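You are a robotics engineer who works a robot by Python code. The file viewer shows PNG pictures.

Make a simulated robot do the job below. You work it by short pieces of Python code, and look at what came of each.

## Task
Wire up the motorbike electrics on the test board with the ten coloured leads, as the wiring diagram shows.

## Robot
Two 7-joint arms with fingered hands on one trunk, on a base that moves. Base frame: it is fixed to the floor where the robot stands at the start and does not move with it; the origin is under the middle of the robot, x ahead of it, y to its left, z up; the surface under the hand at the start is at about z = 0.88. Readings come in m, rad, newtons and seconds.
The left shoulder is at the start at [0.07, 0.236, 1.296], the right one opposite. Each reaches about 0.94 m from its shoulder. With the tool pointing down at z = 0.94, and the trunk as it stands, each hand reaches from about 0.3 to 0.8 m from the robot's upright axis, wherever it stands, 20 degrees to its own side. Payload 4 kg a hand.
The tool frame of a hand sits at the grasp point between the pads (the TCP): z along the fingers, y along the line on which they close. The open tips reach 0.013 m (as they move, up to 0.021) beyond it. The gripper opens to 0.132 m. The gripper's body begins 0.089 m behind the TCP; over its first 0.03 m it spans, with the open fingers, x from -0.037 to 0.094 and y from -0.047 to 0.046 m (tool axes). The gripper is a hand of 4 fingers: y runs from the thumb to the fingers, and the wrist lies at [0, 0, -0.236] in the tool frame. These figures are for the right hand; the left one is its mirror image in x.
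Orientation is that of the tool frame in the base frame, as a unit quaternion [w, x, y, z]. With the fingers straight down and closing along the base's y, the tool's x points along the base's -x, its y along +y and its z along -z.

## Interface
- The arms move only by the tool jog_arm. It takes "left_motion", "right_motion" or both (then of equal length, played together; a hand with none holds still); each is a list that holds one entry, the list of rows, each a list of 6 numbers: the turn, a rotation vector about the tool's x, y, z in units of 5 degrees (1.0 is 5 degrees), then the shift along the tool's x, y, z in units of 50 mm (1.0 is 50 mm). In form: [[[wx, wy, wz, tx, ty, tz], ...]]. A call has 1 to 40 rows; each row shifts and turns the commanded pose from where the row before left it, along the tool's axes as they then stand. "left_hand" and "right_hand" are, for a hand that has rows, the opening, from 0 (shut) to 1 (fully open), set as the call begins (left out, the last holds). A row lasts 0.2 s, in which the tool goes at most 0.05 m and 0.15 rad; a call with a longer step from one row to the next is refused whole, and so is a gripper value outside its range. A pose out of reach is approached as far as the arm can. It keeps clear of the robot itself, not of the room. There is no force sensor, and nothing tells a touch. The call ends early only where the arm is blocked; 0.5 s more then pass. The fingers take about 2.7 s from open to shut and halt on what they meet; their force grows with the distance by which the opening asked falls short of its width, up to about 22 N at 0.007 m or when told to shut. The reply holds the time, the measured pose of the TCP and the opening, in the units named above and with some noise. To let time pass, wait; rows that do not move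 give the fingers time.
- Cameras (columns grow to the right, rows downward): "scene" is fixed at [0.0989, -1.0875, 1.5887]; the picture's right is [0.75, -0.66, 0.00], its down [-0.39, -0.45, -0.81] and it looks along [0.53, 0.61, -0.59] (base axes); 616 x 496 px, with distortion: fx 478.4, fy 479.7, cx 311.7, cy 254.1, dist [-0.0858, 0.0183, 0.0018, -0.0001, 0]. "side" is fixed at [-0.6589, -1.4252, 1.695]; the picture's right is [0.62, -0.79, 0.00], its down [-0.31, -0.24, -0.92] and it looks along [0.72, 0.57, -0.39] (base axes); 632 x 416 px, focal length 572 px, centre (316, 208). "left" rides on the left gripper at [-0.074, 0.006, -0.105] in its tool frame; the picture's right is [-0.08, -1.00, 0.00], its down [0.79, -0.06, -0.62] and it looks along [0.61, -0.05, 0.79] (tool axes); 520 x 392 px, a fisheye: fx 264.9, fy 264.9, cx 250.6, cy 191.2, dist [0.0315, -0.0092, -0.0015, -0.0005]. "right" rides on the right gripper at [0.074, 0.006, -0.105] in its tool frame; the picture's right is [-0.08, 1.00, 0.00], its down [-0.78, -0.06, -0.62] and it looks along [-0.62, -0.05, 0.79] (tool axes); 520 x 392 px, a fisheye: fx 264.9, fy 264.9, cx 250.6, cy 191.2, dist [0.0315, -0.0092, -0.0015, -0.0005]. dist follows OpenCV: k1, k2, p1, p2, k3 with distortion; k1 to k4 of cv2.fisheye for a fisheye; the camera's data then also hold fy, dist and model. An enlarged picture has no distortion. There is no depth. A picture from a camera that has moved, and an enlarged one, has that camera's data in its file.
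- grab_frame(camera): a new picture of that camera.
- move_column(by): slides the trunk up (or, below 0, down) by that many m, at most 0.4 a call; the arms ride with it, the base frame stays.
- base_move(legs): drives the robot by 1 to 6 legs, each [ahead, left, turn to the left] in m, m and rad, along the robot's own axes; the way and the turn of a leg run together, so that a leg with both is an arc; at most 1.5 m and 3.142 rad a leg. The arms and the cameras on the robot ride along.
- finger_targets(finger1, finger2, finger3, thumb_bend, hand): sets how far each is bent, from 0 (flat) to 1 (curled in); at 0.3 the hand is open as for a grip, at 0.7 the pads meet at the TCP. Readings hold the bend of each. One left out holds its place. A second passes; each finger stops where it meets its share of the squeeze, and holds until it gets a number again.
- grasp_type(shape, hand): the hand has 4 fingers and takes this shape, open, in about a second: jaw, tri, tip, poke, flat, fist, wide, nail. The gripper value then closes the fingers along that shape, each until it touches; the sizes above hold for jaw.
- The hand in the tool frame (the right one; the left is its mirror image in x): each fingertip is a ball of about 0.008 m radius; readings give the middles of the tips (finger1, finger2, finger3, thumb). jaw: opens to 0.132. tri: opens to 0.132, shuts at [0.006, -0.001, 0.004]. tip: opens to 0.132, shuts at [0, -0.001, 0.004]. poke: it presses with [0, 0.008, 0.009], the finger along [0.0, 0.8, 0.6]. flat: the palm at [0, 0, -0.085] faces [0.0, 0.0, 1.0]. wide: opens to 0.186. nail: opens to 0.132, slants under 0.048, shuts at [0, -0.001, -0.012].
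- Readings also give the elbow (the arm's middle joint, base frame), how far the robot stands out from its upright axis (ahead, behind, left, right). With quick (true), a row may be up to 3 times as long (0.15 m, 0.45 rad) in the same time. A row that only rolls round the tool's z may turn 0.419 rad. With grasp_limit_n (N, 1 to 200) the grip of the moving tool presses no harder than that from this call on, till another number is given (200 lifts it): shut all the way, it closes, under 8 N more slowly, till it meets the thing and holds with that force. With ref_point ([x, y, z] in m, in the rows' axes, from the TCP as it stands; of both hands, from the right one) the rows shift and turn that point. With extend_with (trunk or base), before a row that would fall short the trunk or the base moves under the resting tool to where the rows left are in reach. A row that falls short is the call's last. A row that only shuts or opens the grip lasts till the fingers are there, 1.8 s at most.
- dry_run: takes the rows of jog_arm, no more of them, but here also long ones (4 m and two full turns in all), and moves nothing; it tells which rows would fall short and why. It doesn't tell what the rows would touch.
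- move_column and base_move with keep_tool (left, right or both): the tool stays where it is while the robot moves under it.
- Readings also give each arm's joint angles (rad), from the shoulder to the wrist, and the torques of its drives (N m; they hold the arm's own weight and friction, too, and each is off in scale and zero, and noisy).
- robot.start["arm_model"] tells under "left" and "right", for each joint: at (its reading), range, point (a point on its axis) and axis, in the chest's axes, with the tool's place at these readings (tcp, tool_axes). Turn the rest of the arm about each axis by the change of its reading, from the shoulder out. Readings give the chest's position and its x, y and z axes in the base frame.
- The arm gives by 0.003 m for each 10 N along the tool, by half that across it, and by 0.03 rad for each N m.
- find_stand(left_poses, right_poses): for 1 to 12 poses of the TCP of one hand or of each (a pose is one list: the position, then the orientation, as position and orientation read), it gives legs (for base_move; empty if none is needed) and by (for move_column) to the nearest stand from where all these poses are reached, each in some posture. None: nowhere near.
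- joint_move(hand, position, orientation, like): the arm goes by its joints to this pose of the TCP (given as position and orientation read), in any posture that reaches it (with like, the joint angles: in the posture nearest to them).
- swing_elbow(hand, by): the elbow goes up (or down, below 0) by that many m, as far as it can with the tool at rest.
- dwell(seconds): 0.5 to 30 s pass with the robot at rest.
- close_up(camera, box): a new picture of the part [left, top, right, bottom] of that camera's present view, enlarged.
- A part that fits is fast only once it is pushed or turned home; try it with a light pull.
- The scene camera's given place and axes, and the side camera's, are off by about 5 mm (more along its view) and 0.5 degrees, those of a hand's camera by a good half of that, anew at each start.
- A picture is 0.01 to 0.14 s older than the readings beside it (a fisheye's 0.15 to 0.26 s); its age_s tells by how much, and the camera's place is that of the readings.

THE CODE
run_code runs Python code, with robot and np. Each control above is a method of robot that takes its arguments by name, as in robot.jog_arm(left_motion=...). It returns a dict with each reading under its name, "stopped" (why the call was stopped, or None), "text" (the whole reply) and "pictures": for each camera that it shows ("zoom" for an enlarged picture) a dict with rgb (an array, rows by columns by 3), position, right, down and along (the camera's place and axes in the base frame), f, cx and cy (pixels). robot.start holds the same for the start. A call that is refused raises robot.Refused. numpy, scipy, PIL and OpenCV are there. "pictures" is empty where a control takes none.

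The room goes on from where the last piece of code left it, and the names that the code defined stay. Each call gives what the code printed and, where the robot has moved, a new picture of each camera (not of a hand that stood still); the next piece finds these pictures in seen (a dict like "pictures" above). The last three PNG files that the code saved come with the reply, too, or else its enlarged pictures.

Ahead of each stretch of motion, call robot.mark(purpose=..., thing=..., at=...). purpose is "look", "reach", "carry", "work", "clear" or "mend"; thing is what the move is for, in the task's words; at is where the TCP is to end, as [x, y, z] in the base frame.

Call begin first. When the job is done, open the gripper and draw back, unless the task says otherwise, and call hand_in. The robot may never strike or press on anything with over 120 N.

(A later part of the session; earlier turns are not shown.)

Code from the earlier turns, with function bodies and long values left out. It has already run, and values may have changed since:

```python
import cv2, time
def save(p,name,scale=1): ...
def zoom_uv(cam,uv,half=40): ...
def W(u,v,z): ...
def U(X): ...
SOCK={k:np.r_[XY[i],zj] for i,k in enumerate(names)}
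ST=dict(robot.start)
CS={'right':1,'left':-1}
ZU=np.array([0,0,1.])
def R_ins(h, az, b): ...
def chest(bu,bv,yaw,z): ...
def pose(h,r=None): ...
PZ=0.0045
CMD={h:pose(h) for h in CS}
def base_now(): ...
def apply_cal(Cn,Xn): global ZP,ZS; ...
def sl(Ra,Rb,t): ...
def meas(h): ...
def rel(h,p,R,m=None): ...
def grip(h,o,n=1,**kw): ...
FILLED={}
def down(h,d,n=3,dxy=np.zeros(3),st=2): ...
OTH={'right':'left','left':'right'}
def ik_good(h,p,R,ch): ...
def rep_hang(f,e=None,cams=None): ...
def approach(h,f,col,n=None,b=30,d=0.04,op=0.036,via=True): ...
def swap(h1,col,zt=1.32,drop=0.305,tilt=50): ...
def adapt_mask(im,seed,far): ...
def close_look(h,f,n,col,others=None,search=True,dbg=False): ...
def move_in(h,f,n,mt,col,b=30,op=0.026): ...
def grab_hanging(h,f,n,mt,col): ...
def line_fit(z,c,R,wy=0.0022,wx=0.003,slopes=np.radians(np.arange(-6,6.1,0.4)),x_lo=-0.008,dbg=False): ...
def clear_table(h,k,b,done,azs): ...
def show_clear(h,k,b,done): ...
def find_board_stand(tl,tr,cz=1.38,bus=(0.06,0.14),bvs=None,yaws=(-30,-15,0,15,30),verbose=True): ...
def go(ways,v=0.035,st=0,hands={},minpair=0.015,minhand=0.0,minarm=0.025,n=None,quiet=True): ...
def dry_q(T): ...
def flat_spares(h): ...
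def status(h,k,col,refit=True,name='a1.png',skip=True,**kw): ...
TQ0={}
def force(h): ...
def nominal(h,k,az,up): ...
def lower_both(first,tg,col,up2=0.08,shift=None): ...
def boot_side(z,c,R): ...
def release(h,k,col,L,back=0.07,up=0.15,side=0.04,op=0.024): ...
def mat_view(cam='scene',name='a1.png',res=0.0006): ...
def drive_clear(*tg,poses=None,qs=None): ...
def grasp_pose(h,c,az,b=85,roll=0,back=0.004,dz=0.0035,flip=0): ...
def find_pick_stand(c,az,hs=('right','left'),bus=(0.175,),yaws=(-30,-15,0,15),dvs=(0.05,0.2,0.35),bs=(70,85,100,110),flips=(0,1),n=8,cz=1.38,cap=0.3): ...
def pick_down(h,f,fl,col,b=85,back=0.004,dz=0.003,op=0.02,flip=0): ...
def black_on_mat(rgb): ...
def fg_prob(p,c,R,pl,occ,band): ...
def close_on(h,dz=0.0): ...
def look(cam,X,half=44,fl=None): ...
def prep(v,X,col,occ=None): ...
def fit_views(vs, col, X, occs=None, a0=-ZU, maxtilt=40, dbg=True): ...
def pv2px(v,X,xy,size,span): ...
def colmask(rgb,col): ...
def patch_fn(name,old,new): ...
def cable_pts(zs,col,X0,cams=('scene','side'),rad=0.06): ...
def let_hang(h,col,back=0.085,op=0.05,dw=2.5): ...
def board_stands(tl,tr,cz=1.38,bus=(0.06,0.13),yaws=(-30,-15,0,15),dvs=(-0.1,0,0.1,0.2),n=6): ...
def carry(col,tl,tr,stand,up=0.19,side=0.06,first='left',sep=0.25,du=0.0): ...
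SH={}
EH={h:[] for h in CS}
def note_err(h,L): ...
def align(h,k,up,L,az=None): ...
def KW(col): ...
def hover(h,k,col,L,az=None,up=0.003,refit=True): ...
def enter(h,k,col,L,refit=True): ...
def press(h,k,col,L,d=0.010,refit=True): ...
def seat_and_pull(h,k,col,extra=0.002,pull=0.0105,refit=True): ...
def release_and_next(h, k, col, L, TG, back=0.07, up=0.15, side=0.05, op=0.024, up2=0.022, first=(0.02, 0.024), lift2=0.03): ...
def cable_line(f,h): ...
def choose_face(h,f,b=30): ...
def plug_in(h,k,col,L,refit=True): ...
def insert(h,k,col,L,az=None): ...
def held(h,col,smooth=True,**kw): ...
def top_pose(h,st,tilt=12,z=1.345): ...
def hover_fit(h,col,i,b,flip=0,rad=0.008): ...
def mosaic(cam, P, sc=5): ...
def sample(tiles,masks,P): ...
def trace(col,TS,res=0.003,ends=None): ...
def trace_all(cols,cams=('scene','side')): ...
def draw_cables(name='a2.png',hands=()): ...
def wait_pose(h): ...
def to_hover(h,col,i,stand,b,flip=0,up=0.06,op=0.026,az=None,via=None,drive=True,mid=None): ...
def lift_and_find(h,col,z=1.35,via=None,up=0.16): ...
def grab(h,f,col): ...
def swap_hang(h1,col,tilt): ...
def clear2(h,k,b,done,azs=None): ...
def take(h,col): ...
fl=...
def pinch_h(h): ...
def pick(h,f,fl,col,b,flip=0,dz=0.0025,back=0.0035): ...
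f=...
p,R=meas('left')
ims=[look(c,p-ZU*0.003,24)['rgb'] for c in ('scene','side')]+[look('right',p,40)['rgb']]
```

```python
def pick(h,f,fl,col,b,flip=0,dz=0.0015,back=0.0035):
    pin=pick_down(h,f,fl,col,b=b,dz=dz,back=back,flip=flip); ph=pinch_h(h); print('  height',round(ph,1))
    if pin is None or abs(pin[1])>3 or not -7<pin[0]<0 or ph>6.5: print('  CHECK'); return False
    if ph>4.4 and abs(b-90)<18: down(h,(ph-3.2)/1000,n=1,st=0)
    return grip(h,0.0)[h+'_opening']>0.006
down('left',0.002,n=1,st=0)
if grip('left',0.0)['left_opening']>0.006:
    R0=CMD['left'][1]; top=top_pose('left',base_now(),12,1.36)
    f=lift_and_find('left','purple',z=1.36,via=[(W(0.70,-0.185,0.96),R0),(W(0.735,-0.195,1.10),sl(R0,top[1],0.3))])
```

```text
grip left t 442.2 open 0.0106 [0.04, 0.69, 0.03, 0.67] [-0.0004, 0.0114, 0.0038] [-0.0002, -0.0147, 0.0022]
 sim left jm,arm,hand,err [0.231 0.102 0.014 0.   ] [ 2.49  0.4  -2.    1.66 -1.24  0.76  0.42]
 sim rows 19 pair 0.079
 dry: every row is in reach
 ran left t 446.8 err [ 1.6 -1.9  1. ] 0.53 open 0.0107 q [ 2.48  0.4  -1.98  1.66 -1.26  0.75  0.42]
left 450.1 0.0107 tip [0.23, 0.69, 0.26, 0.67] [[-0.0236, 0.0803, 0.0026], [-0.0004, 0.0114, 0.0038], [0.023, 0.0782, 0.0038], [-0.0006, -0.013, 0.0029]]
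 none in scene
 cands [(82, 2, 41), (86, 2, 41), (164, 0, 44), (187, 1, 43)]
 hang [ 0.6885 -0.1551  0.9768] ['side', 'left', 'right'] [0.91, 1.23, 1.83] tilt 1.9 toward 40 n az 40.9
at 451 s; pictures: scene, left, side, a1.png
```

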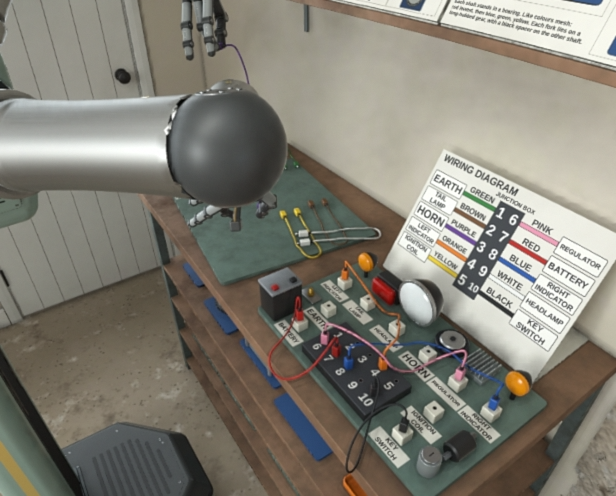

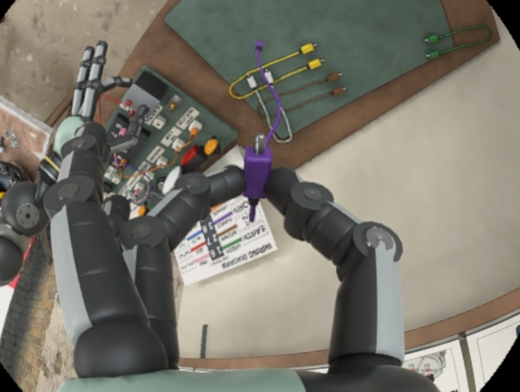

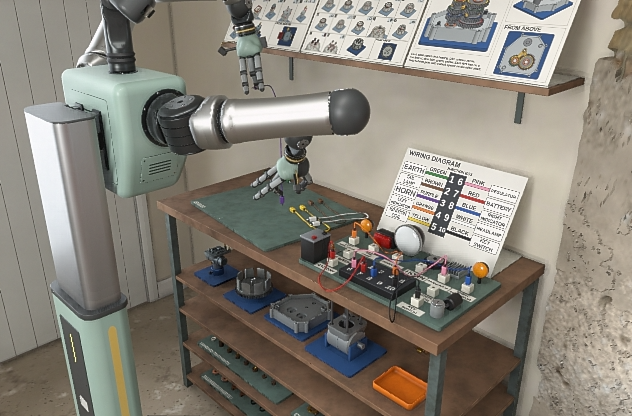

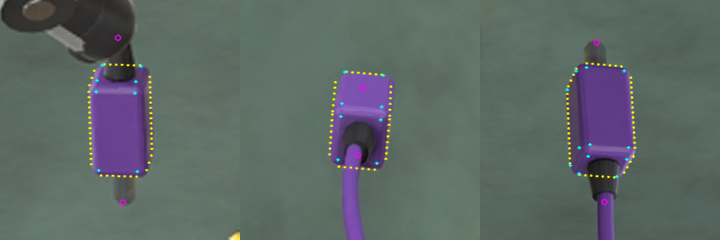

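```python
patch_fn('close_look',"frac<0.62","frac<(0.3 if cam in CS else 0.62)")
ok=grab('right',f,'purple'); print(ok)
if ok: fA=swap_hang('left','purple',55)
clear2('left','3',30,list(FILLED)); clear2('right','3',30,list(FILLED),np.arange(-110,111,10)); clear2('right','HORN',30,list(FILLED)); clear2('left','HORN',30,list(FILLED))
```

```text
faces [(0.21, 131, 0.35, 0.106, 0.087, 0.009), (0.2, 41, 0.57, 0.1, 0.089, 0.005), (-0.12, -49, 0.06, 0.119, 0.089, -0.005)]
 sim right jm,arm,hand,err [0.242 0.106 0.089 0.   ] [ 1.56  0.01 -2.15  0.74 -1.02  0.92 -1.39]
 sim rows 17 pair 0.115
 dry: every row is in reach
 ran right t 455.2 err [-1.7 -0.9 -1.6] 0.26 open 0.0358 q [ 1.66  0.05 -2.32  0.94 -0.67  0.96 -1.08]
 hang [ 0.6837 -0.1546  0.9769] ['right', 'side', 'left'] [182.2 181.5 182.8] tilt 3.1 toward 45 n az 41.6
 depth 182.1 sd 0.8
 dry: every row is in reach
 ran right t 456.9 err [-0.6 -0.4 -0.3] 0.16 open 0.0271 q [ 1.67  0.08 -2.24  1.09 -0.67  0.83 -1.03]
 hang [ 0.6838 -0.1536  0.9762] ['right', 'left'] [138.9 140. ] tilt 3.0 toward 38 n az 39.5
 depth 139.8 sd 1.2
 pinch in plug axes [-3.8 -0.6 -1.4] by last look [-3.   0.2 -2.1]
 grip right t 458.2 open 0.0104 [0.06, 0.69, 0.05, 0.66] [-0.0005, 0.0104, 0.0031] [0.0, -0.0151, 0.0034]
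 held right b 31.3 side -1.6 pinch [-3.5 -0.7 -2. ] tip [14.4 -2.4 24.4] dd -0.6 q [4.3, 5.2, 4.2] 0.7 0.5
True
 sim right jm,arm,hand,err [0.254 0.129 0.09  0.   ] [ 2.4   0.4  -1.95  1.72 -1.21  0.65  0.5 ]
 sim left jm,arm,hand,err [0.235 0.203 0.107 0.   ] [ 0.96  0.73 -1.42  1.96 -0.4  -0.45 -0.33]
 sim rows 18 pair 0.096
 span 0.37 0.38
 dry: every row is in reach
 ran right t 463.5 err [ 0.2 -1.  -1.9] 0.38 open 0.0108 q [ 2.4   0.4  -1.94  1.73 -1.22  0.65  0.51]
 ran left t 463.5 err [ 1.5 -2.1  0.7] 0.22 open 0.0106 q [ 1.52  0.63 -2.14  1.97 -0.01 -0.41 -0.04]
 grip left t 465.4 open 0.0489 [0.08, 0.55, 0.0, 0.55] [0.0002, 0.0324, 0.0049] [0.0002, -0.0338, 0.0038]
 cands [(-7, 17, 9), (-6, 18, 14), (9, 18, 14), (514, 19, 57)]
 hang [ 0.6682 -0.2327  0.9721] ['scene', 'side', 'left', 'right'] [0.23, 0.4, 0.77, 0.96] tilt 17.3 toward -163 n az 9.3
left 3
  az   -110 -100  -90  -80  -70  -60  -50  -40  -30  -20  -10    0   10   20   30   40   50   60
  stat    8    9   12   14   14   12   10    8    8    8    8    9   10   10   13   19   19   13
  plug    1    7    6    1   -1    1    5    2    6   -4   -8   -4   -7   -7   -7   -2    3    1
  stub   -4   -4   -4   -1  -10  -10   -9   -8   -0    0  -10   -5   -7  -13   -7   -1   -9  -10
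  view   18   18   18   18   18   18   11    7    9   11    3    1    7   14   18   18   13    8
  push   45   46   47   48   47   46   45   43   41   37   33   30   29   34   37   42   43   45
right 3
  az   -110 -100  -90  -80  -70  -60  -50  -40  -30  -20  -10    0   10   20   30   40   50   60   70   80   90  100  110
  stat   19   11    8    9   17   19   19   19   13   10   10    9    8    8    8    8   10   12   14   14   12    9    8
  plug    8    7    6    1   -1    1    5    8    5    1   -2   -5   -8   -7   -7   -2    3    1   -1    1    6   10    1
  stub   -1   -4   -4   -1  -10  -10   -9   -0    8    3   -1   -5  -10  -13   -7   -8   -9  -10   -9   -1    3   -1   -4
  view   18   18   18   18   18   18   16    8    7   13    7    1    3   11   17   18   16   11    6    2   -2    0    3
  push   47   48   49   49   48   47   46   44   41   38   34   30   27   34   37   41   43   44   45   46   47   48   47
right HORN
  az    -60  -50  -40  -30  -20  -10    0   10   20   30   40   50   60   70   80   90  100  110
  stat  -38  -26  -37  -27  -12    4   16   23   18    9    8    8    8    8    8    8    9   18
  plug   37   42   45   38   31   32   26   20   17   16    8   -4  -12   -4    1   -2   12   28
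  stub   31   28   22   20    9   15   11    1   10    8    5   -2  -10    2   -3   -3   11    8
  view   21   21   20   21   22   22   23   23   22   21   20   20   21   21   20   15   16   22
  push  -18  -16  -14   -6   -3   -6    2    7    9   10   18   31   33    7    8   -1  -25  -21
left HORN
  az   -110 -100  -90  -80  -70  -60  -50  -40  -30  -20  -10    0   10   20   30   40   50   60
  stat  -12   -2   -5   -7   -7    0    8   17   13   11   22   19   15   15    9    5    5    5
  plug   -3    4   -7  -11   -1   10   20   29   30   19   11   10    8    2    2    5   13   22
  stub   -6   -0   -1   -9    0    5    9   13   13    9    2   -6   -2    4   -4   -8   -7   -1
  view   11   23   23   22   22   21   20   21   21   22   23   23   22   22   21   20   20   21
  push    6   31   33   18   -2  -12  -16  -14   -4   -8   -7   -7    5    8   10   11   10    8
at 470 s; pictures: scene, right, left, side, a2.png, a1.png
```

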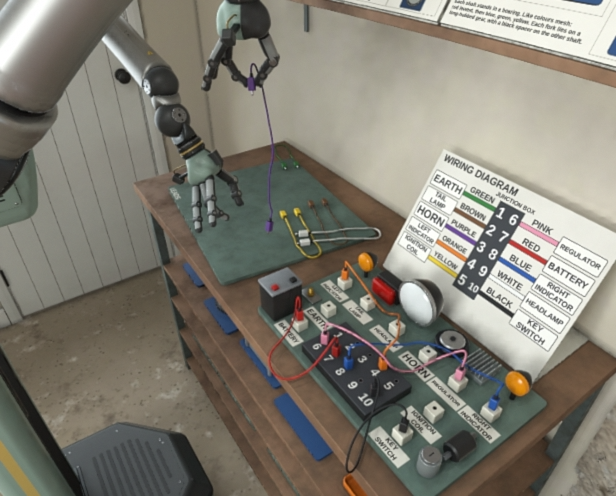

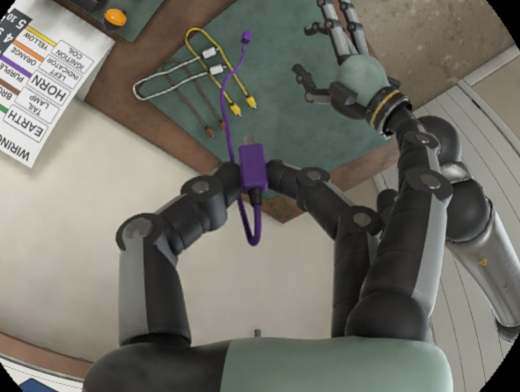

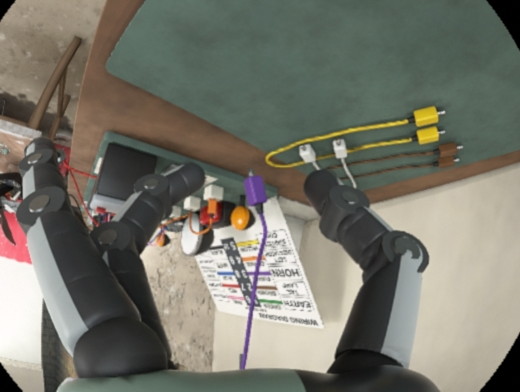

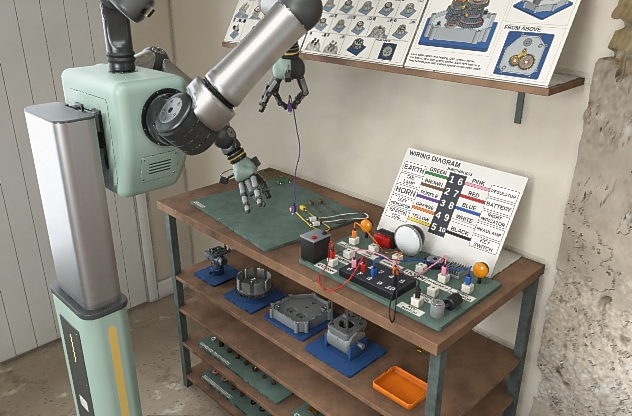

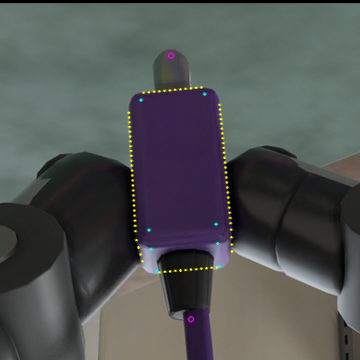

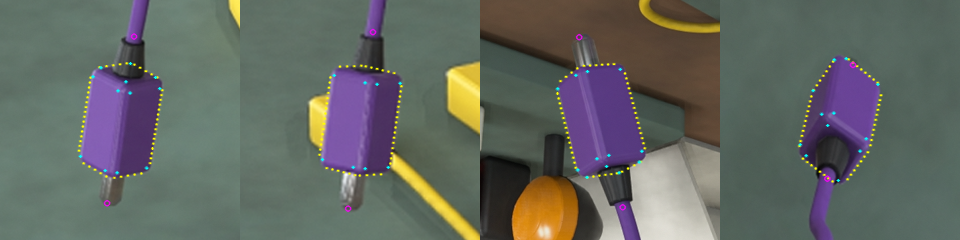

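```python
patch_fn('choose_face',"0.1+cc*25)-0.05*","0.15+cc*30)-0.15*")
ok=grab('left',fA,'purple'); print(ok)
TL=('3',-30); TR=('HORN',5); TG={'left':TL,'right':TR}
stand=board_stands(TL,TR,bus=(0.11,0.17),yaws=(-30,-15,0),dvs=(-0.1,0,0.1,0.2))
for s in (stand,(0.16,-0.55,0),(0.16,-0.45,-10)): print(s,[round(float(ik_good('left',W(u,v,z),R_ins('left',-30,30),chest(*s,1.38))[0]),2) for u,v,z in ((0.76,-0.5,1.13),(0.79,-0.66,1.08),(0.646,-0.632,0.94))])
```

```text
faces [(0.32, -80, 0.54, 0.127, 0.079, 0.018), (-0.33, 9, 0.28, -0.026, 0.058, -0.007)]
 sim left jm,arm,hand,err [0.488 0.188 0.081 0.   ] [ 1.38  0.45 -1.68  1.34 -0.98  0.38 -0.38]
 sim rows 9 pair 0.12
 dry: every row is in reach
 ran left t 471.9 err [-0.1  0.2  0.6] 0.35 open 0.035 q [ 1.64  0.4  -2.15  1.45 -0.52  0.54 -0.08]
 hang [ 0.6703 -0.2336  0.9721] ['left', 'scene', 'side', 'right'] [171.6 170.  169.8 171. ] tilt 16.4 toward -164 n az 14.1
 depth 170.3 sd 0.8
 dry: every row is in reach
 ran left t 474.1 err [1.6 0.3 0.7] 0.15 open 0.0249 q [ 1.62  0.32 -2.1   1.4  -0.54  0.47  0.01]
  scene partly hidden 0.61
 hang [ 0.6676 -0.234   0.9703] ['left', 'right'] [131.1 131.9] tilt 16.0 toward -164 n az 12.7
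 depth 131.5 sd 1.5
 pinch in plug axes [-6.8 -2.6 -2.9] by last look [-4.4 -0.6 -2.6]
 dry: every row is in reach
 ran left t 475.0 err [ 0.6 -0.7 -0.8] 0.07 open 0.0254 q [ 1.61  0.32 -2.1   1.42 -0.54  0.45  0.01]
 hang [ 0.6686 -0.2339  0.9704] ['left', 'scene', 'side', 'right'] [131.2 131.5 131.7 132.9] tilt 16.3 toward -164 n az 13.5
 depth 131.9 sd 0.8
 pinch in plug axes [-4.2  1.  -1.3] by last look [-4.5  0.1 -1.4]
 grip left t 476.5 open 0.0093 [0.11, 0.68, 0.13, 0.67] [-0.0003, 0.0116, 0.004] [0.0, -0.013, 0.0035]
 held left b 29.8 side -2.2 pinch [-3.3 -1.2 -2.4] tip [-14.1  -0.7  24.4] dd -1.4 q [3.5, 4.4, 2.2] 0.7 1.5
True
(0.34, 0.33, [1.39, 1.69], (0.11, -0.46, 0))
(0.304, 0.3, [1.67, 1.64], (0.11, -0.56, 0))
(0.293, 0.28, [1.56, 1.9], (0.17, -0.46, 0))
(0.289, 0.3, [1.48, 1.43], (0.11, -0.41, -15))
(0.284, 0.3, [1.78, 1.41], (0.11, -0.51, -15))
(0.282, 0.3, [1.67, 1.68], (0.17, -0.43, -15))
(0.11, -0.46, 0) [0.39, 0.14, 0.37]
(0.16, -0.55, 0) [0.38, 0.39, 0.43]
(0.16, -0.45, -10) [0.33, 0.35, 0.35]
at 477 s; pictures: scene, left, side, a1.png, a2.png
```

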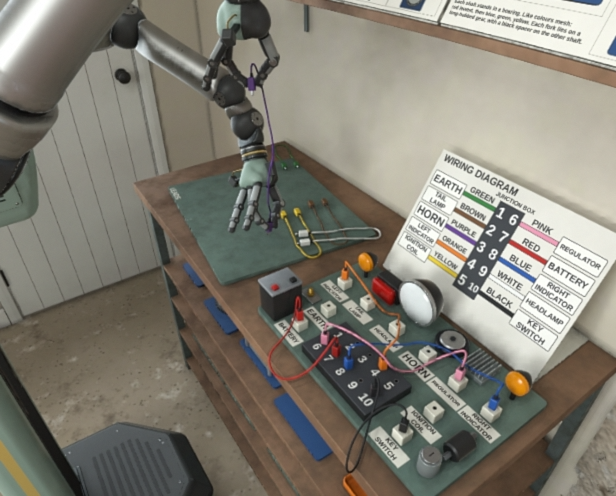

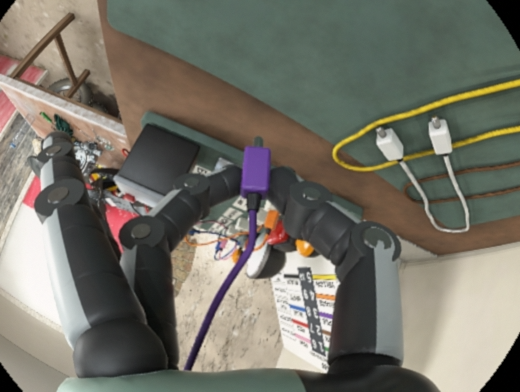

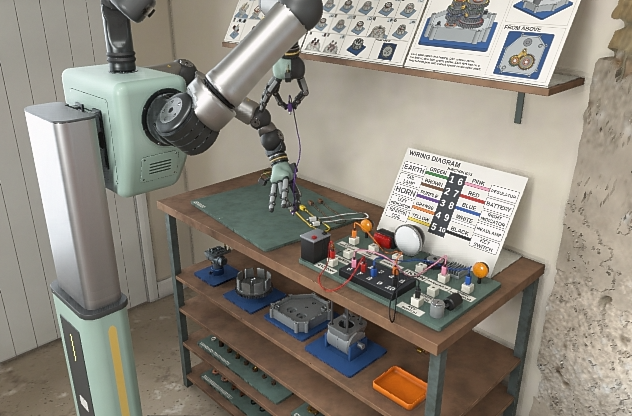

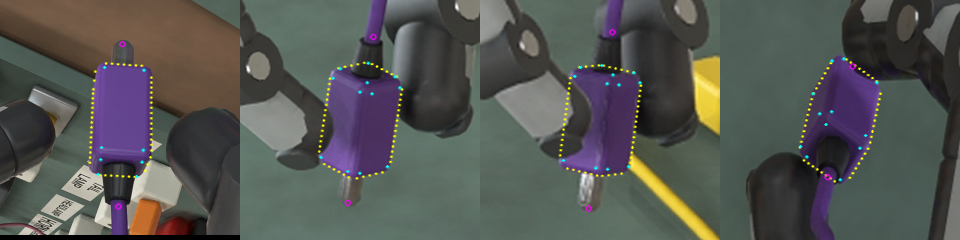

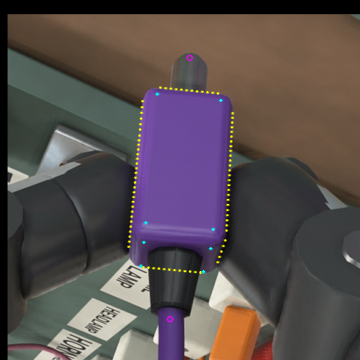

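```python
def lower_both(first,tg,col,up2=0.08,shift=None,off=np.zeros(3),up1=0.022):
    for h in CS: flat_spares(h)
    for h in CS:
        for i in range(2): held(h,col,verbose=i==1,**KW(col))
    o=OTH[first]; p1,R1=nominal(first,*tg[first],up1); t1=rel(first,p1+off,R1,pose(first)); w={first:[(t1[0]+ZU*0.05,t1[1]),t1]}; p,R=nominal(o,*tg[o],up2)
    w[o]=[rel(o,p+(0 if shift is None else shift),R,pose(o))]
    return go(w,v=0.03,st=2,quiet=False)
ok=carry('purple',TL,TR,(0.15,-0.50,-5),first='right',du=-0.02); print(ok,U(SH['v']))
OFFH=W(-0.011,-0.008,0)
if ok:
    r=lower_both('right',TG,'purple',up2=0.16,shift=W(0.09,0.19,0),off=OFFH,up1=0.028)
    if r is not None: L=status('right','HORN','purple',skip=False); save(zoom_uv('right',(260,130),90),'a2.png')
```

```text
sim right jm,arm,hand,err [0.267 0.202 0.162 0.   ] [ 1.88  0.69 -1.87  2.06 -1.16 -0.35  1.16]
 sim left jm,arm,hand,err [0.167 0.202 0.082 0.   ] [ 1.88  0.7  -1.8   2.35 -1.19 -0.34  1.17]
 sim rows 12 pair 0.073
 span 0.334
 ran right t 479.4 err [-2.1  2.5 -0.7] 0.15 open 0.0108 q [ 2.06  0.62 -2.09  2.09 -1.01 -0.29  1.24]
 ran left t 479.4 err [-0.9 -0.2  0.7] 0.18 open 0.0093 q [ 2.09  0.65 -2.04  2.37 -1.01 -0.3   1.21]
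 drive clearance 0.138 max base u 0.15
base [ 0.148 -0.506 -5.399] None t 482.2
True [0.0161 0.1843 0.    ]
 held right b 30.8 side -3.2 pinch [-2.2 -0.2 -3.9] tip [15.2 -2.5 22.4] dd -2.3 q [4.7, 2.7, 2.4] 0.7 1.3
 held left b 29.7 side -2.6 pinch [-2.6 -1.5 -3.4] tip [-14.7  -0.6  23.3] dd -1.7 q [2.6, 3.0, 2.8] 0.7 1.3
 sim right jm,arm,hand,err [0.376 0.209 0.04  0.   ] [ 1.3   0.7  -1.63  1.85 -1.01 -0.67  0.77]
 sim left jm,arm,hand,err [0.184 0.191 0.137 0.   ] [ 1.74  0.73 -1.76  2.02 -1.1  -0.31  0.81]
 sim rows 10 pair 0.077
 ran right t 486.2 err [-0.2  0.8  1. ] 0.42 open 0.106 q [ 1.7   0.57 -2.17  1.9  -0.76 -0.53  1.01]
 ran left t 486.2 err [ 1.   1.3 -0.5] 0.14 open 0.0948 q [ 1.99  0.66 -2.08  2.05 -0.89 -0.23  0.9 ]
 held right b 31.1 side -3.1 pinch [-3.3 -0.2 -2. ] tip [14.2 -2.5 24.2] dd 0.2 q [4.7, 3.4, 2.3] 0.8 1.1
  HORN: up0 21.7 fwd -11.0 lat -8.4 up 28.7 tilt f-0.0 l-3.4 holes 5 F 0.0
at 486 s; pictures: scene, right, left, side, a1.png, a2.png
```

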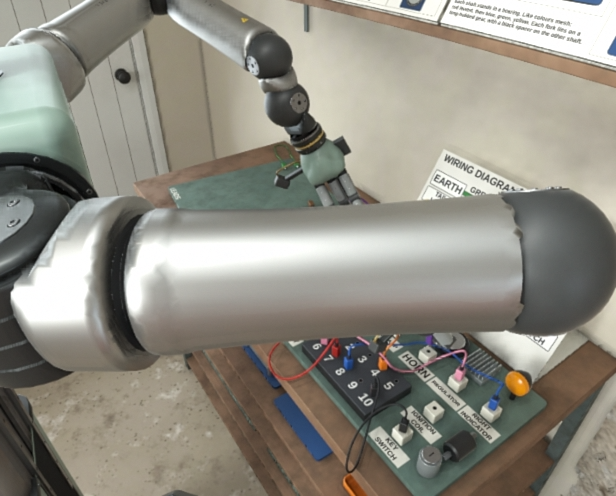

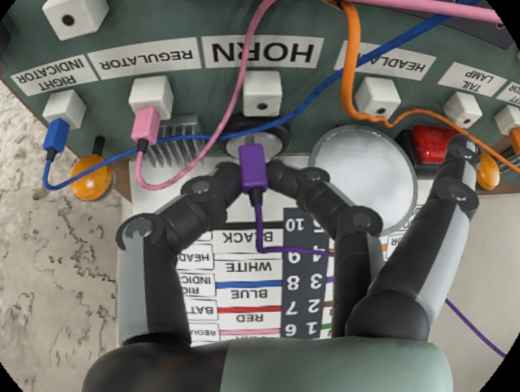

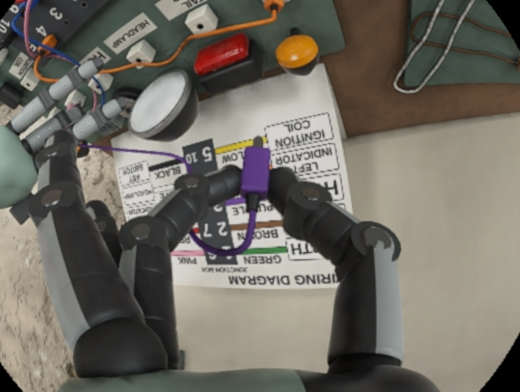

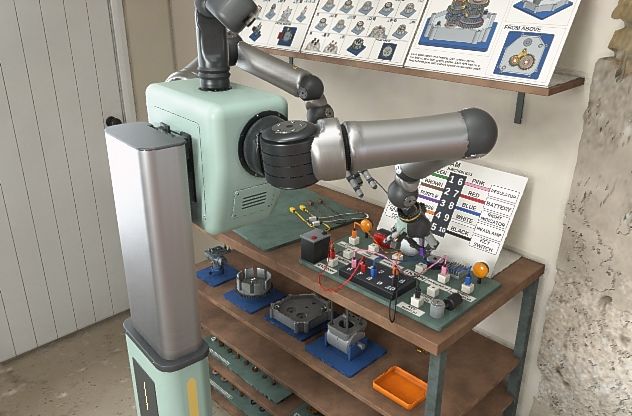

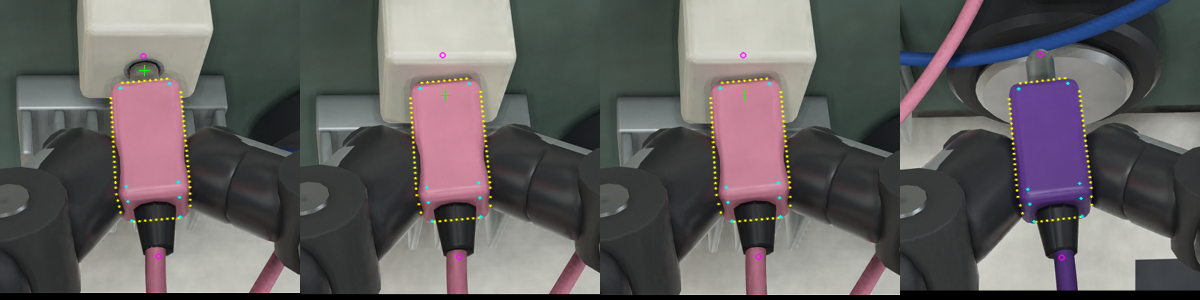

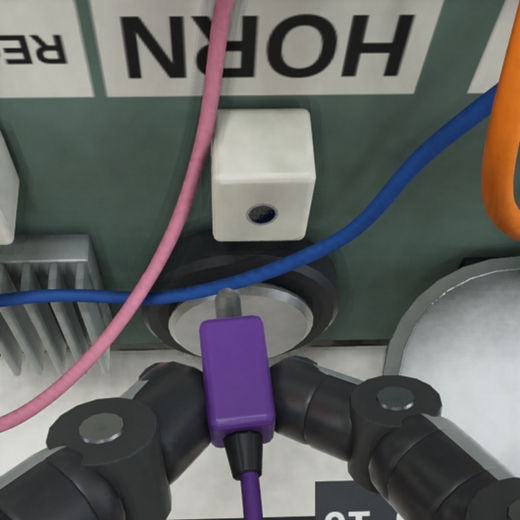

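```python
def low_beside(h,k,col,L,off,up=0.002,az=None,refit=True):
    TQ0.pop(h,None); EH[h]=[]; note_err(h,L); p,R=align(h,k,up,L,az)
    if go({h:[(p+off,R)]},v=0.012,st=2,minhand=-0.004) is None: return None
    TQ0[h]=np.array(ST[h+'_joint torques']); L=status(h,k,col,skip=False,refit=refit,**KW(col)); note_err(h,L); print('  errs',np.round(U(np.array(EH[h]))*1000,1).tolist()); return L
def slide_in(h,k,col,L,up=0.0015,over=np.zeros(3),refit=True):
    p,R=align(h,k,up,L); w=[(p+over,R),(p,R)] if np.linalg.norm(over)>0 else [(p,R)]
    if go({h:w},v=0.008,st=2,minhand=-0.004) is None: return None
    L=status(h,k,col,skip=False,refit=refit,**KW(col)); note_err(h,L); save(zoom_uv(h,(256,150),70),'a2.png'); return L
L=low_beside('right','HORN','purple',L,OFFH,up=0.0015); save(zoom_uv('right',(256,150),70),'a2.png')
```

```text
held right b 30.9 side -3.1 pinch [-2.4 -0.2 -3.5] tip [15.  -2.5 22.7] dd -1.6 q [4.7, 5.5, 2.2] 0.8 1.1
  HORN: up0 -8.0 fwd -13.5 lat -5.6 up 0.7 tilt f0.1 l0.0 holes 4 F 0.0
  errs [[1.5, 0.1, 0.7], [0.9, 0.2, -0.4]]
at 488 s; pictures: scene, right, side, a1.png, a2.png
```

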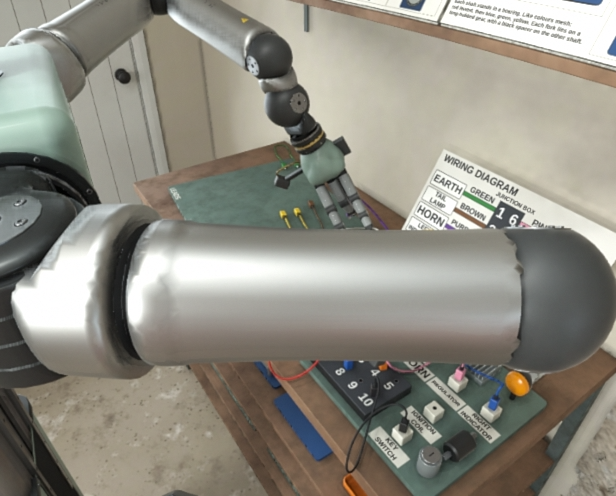

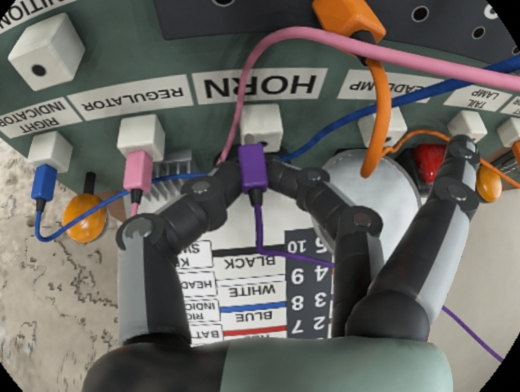

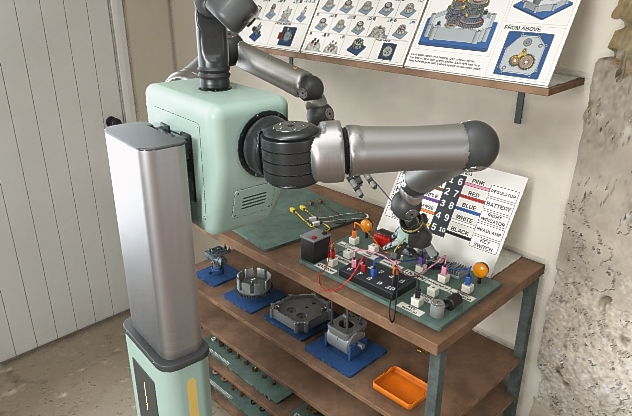

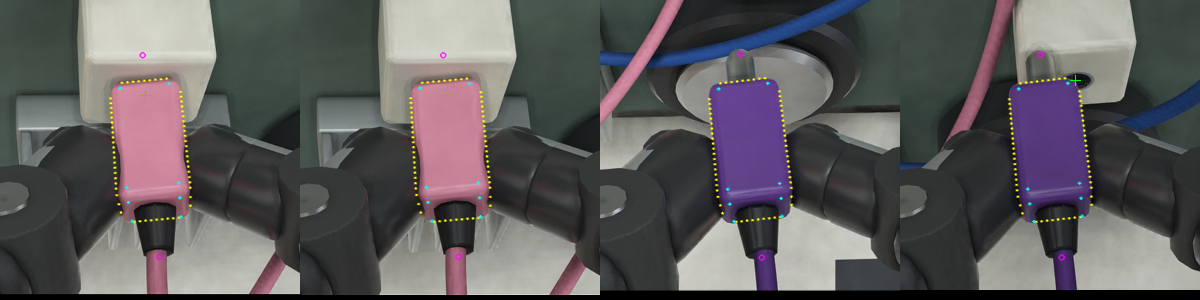

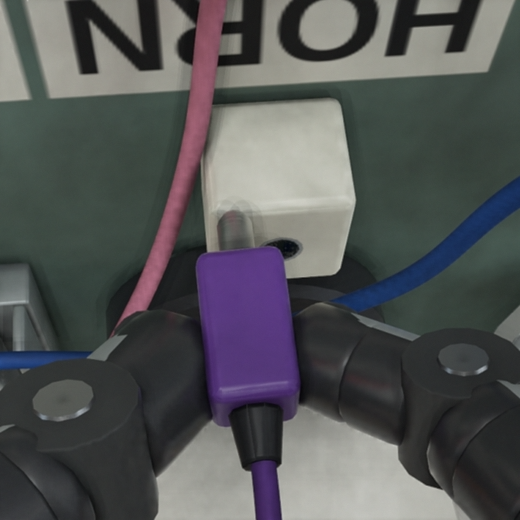

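```python
L=slide_in('right','HORN','purple',L,up=0.0022)
ims=[look('side',SOCK['HORN']+ZU*0.012,22)['rgb'],look('left',SOCK['HORN']+ZU*0.012,34)['rgb']]
save(np.hstack([cv2.resize(x,(int(x.shape[1]*420/x.shape[0]),420)) for x in ims]),'a3.png')
```

```text
held right b 31.0 side -3.2 pinch [-2.5 -0.2 -3.4] tip [15.  -2.5 22.9] dd -0.7 q [3.4, 3.6, 2.5] 0.8 1.2
  HORN: up0 2.0 fwd -0.5 lat 1.1 up 2.3 tilt f-0.0 l-0.0 holes 4 F -0.8
at 489 s; pictures: scene, right, side, a1.png, a2.png, a3.png
```

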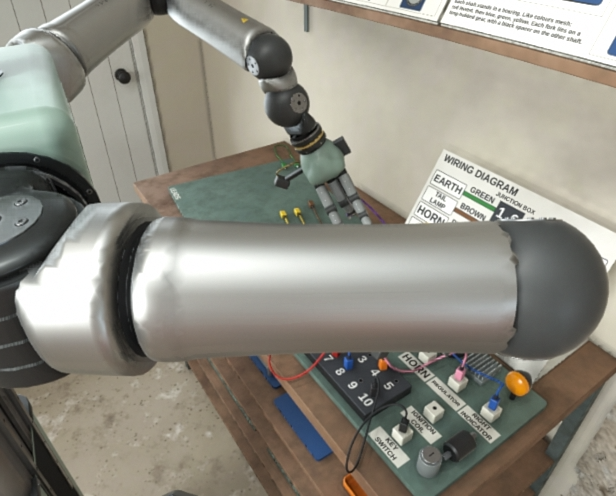

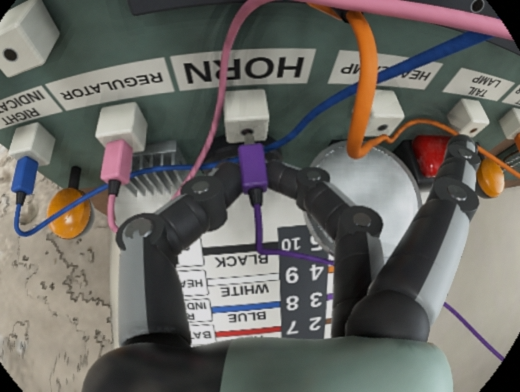

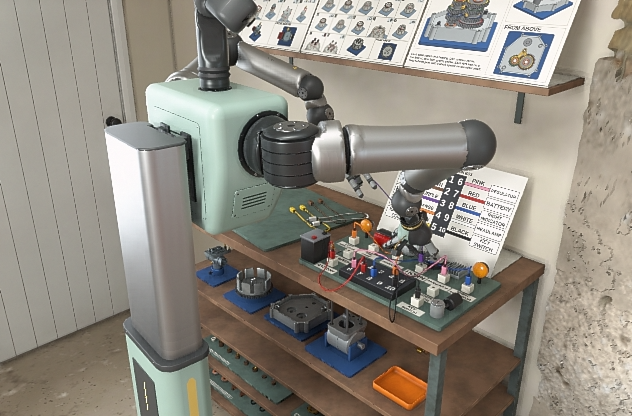

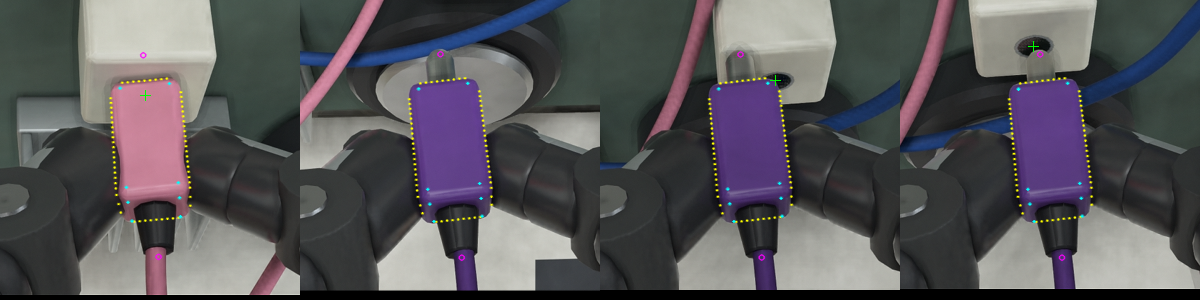

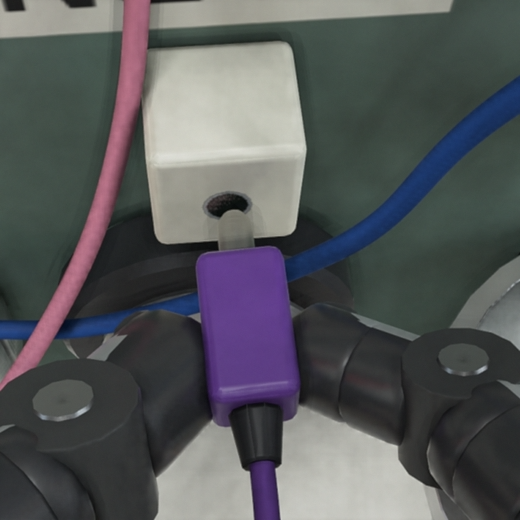

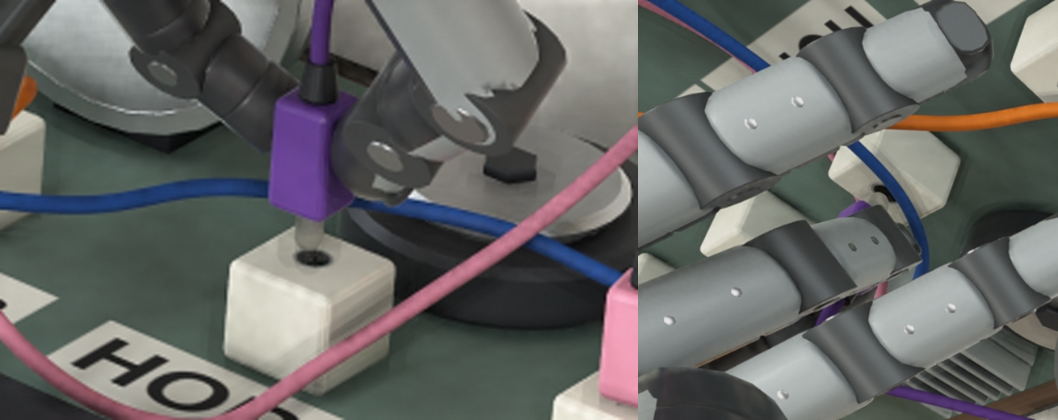

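```python
L,ok=plug_in('right','HORN','purple',L); print(ok)
ims=[look('side',SOCK['HORN']+ZU*0.008,22)['rgb'],look('left',SOCK['HORN']+ZU*0.008,34)['rgb']]
save(np.hstack([cv2.resize(x,(int(x.shape[1]*420/x.shape[0]),420)) for x in ims]),'a3.png')
```

```text
held right b 30.7 side -3.5 pinch [-2.  -0.1 -3.5] tip [14.7 -2.5 22.5] dd -0.5 q [4.3, 3.8, 2.3] 0.7 1.3
  HORN: up0 -2.6 fwd 0.0 lat -0.4 up -2.6 tilt f0.0 l-0.0 holes 2 F 3.8
 held right b 31.1 side -3.4 pinch [-1.7 -0.  -3. ] tip [14.3 -2.3 22.3] dd 0.0 q [3.0, 4.0, 1.7] 0.8 1.2
  HORN: up0 -8.6 fwd 1.5 lat -0.0 up -9.6 tilt f-0.0 l0.2 holes 2 F 10.1
  pressed 14.5
 held right b 31.5 side -3.0 pinch [-3.5 -0.1 -2.4] tip [14.8 -2.4 24.1] dd 1.2 q [3.5, 4.5, 1.3] 0.8 1.2
  HORN: up0 -9.7 fwd -0.8 lat -0.6 up -9.2 tilt f-1.0 l0.7 holes 2 F -4.3
True
at 493 s; pictures: scene, right, side, a1.png, a3.png
```

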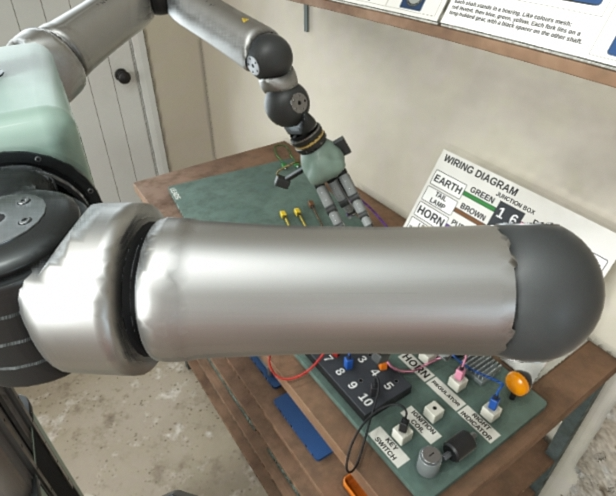

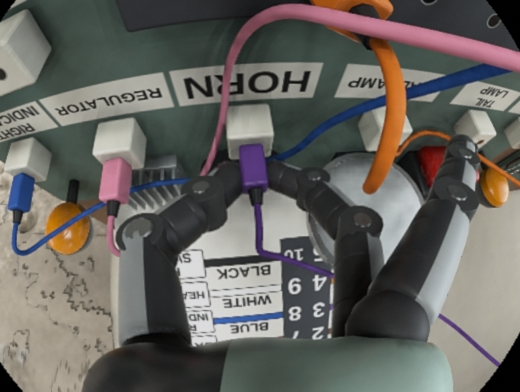

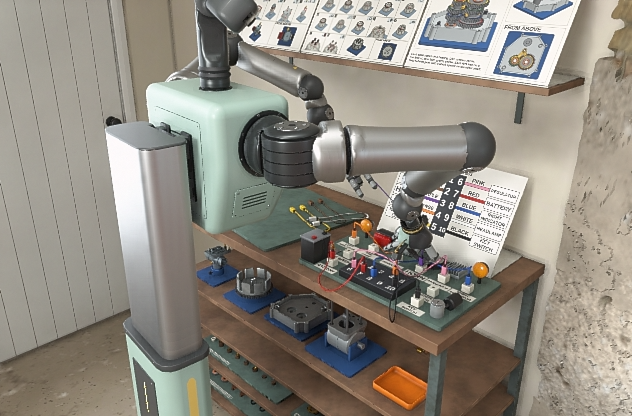

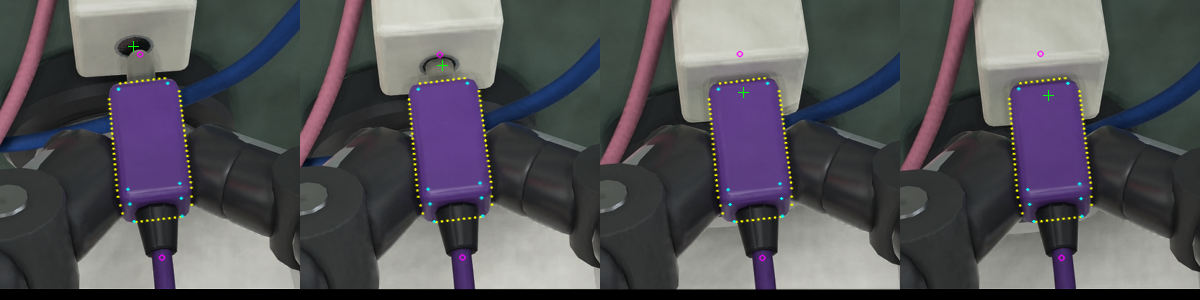

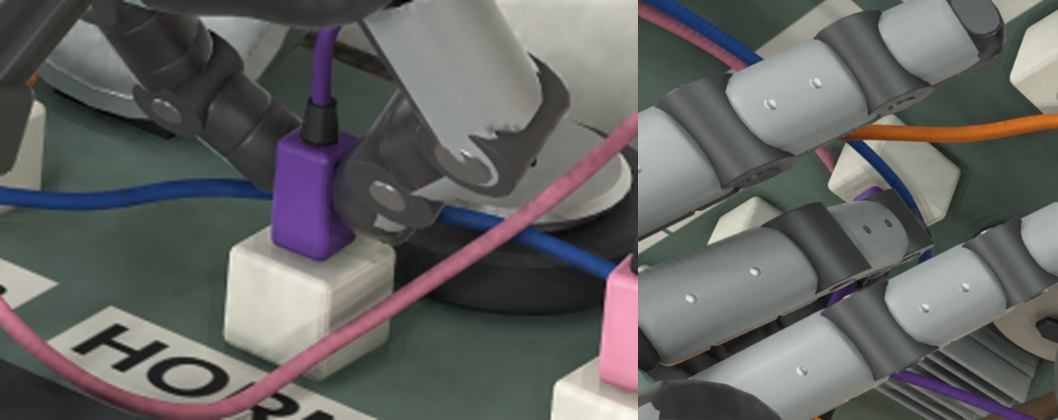

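```python
patch_fn('release_and_next',"via=()):","via=(),off=np.zeros(3)):"); patch_fn('release_and_next',"tg=rel(o,*nominal(o,*TG[o],up2),pose(o))","p_,R_=nominal(o,*TG[o],up2); tg=rel(o,p_+off,R_,pose(o))")
OFF3=W(0.005,0.011,0)
L2=release_and_next('right','HORN','purple',L,TG,back=0.09,up=0.17,side=0.17,via=[W(0.795,-0.64,1.10),W(0.78,-0.655,1.035)],up2=0.045,lift2=0.03,off=OFF3,first=(0.014,0.026))
save(zoom_uv('left',(256,130),100),'a2.png')
```

```text
grip right t 494.1 open 0.0245 [0.0, 0.62, 0.0, 0.62] [0.0005, 0.0217, 0.0061] [-0.0001, -0.0224, 0.0044]
 sim left jm,arm,hand,err [0.333 0.142 0.033 0.   ] [ 1.5   0.18 -1.83  1.84 -1.12 -0.62  1.14]
 sim rows 22 pair 0.092
 ran left t 501.9 err [-0.4 -2.6 -1.1] 0.37 open 0.0948 q [ 1.7   0.08 -2.06  1.87 -0.93 -0.51  1.28]
 held left b 29.6 side -3.1 pinch [-2.7 -1.5 -3.2] tip [-14.5  -0.7  23.6] dd -0.9 q [4.0, 2.3, 2.1] 0.7 1.5
  3: up0 43.2 fwd -0.7 lat 11.0 up 43.6 tilt f0.0 l3.2 holes 9 F 0.0
at 502 s; pictures: scene, right, left, side, a1.png, a2.png
```

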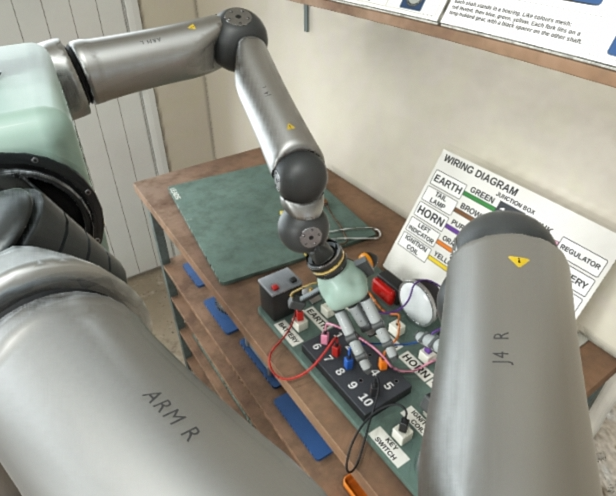

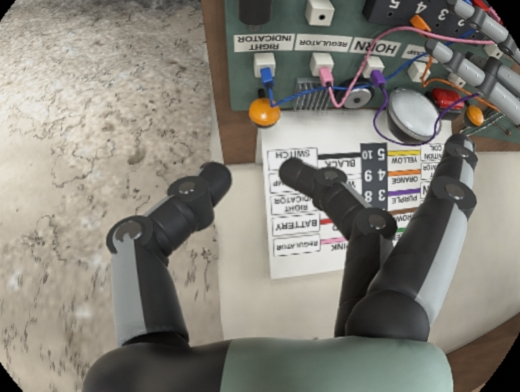

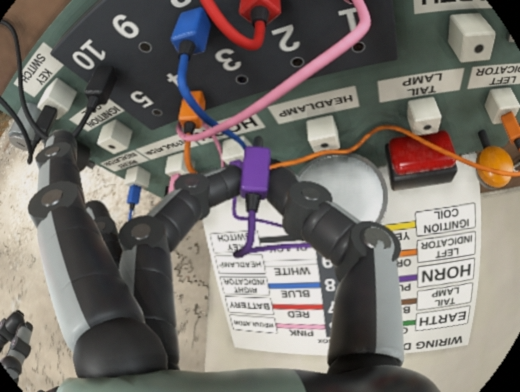

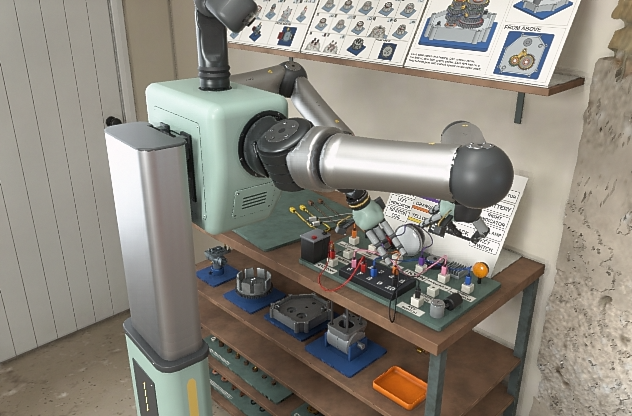

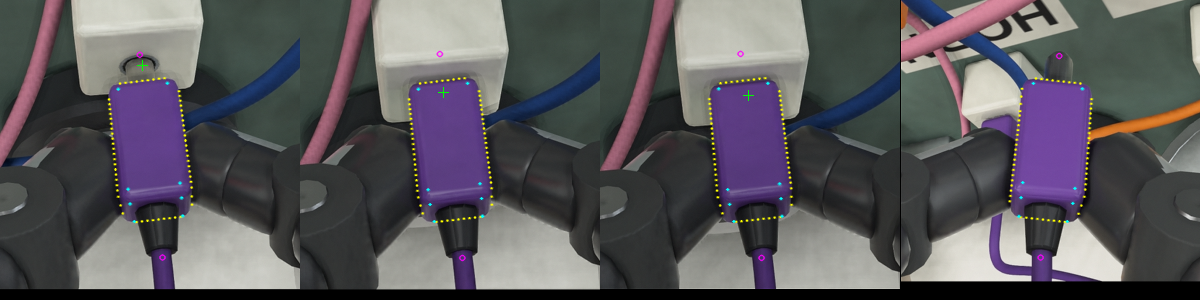

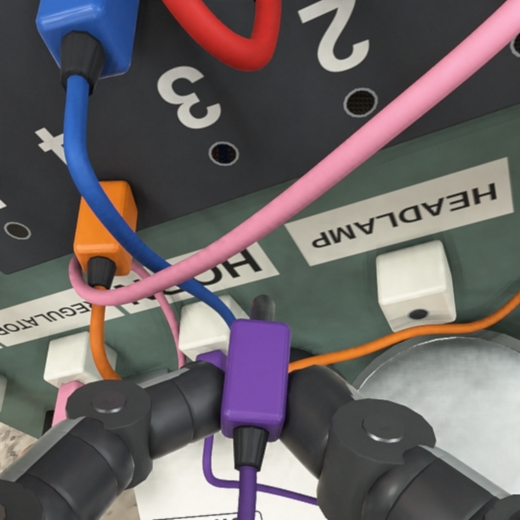

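```python
L=low_beside('left','3','purple',L2,W(0.004,0.008,0),up=0.005,refit=False); save(zoom_uv('left',(256,150),90),'a2.png')
ims=[look('side',SOCK['3']+ZU*0.015,30)['rgb'],look('scene',SOCK['3']+ZU*0.015,34)['rgb']]
save(np.hstack([cv2.resize(x,(int(x.shape[1]*420/x.shape[0]),420)) for x in ims]),'a3.png')
```

```text
3: up0 3.9 fwd -2.5 lat 9.4 up 5.7 tilt f-0.0 l0.1 holes 7 F 0.0
  errs [[0.1, -2.6, -2.0], [-0.5, -1.6, -1.3]]
at 504 s; pictures: scene, left, side, a1.png, a2.png, a3.png
```

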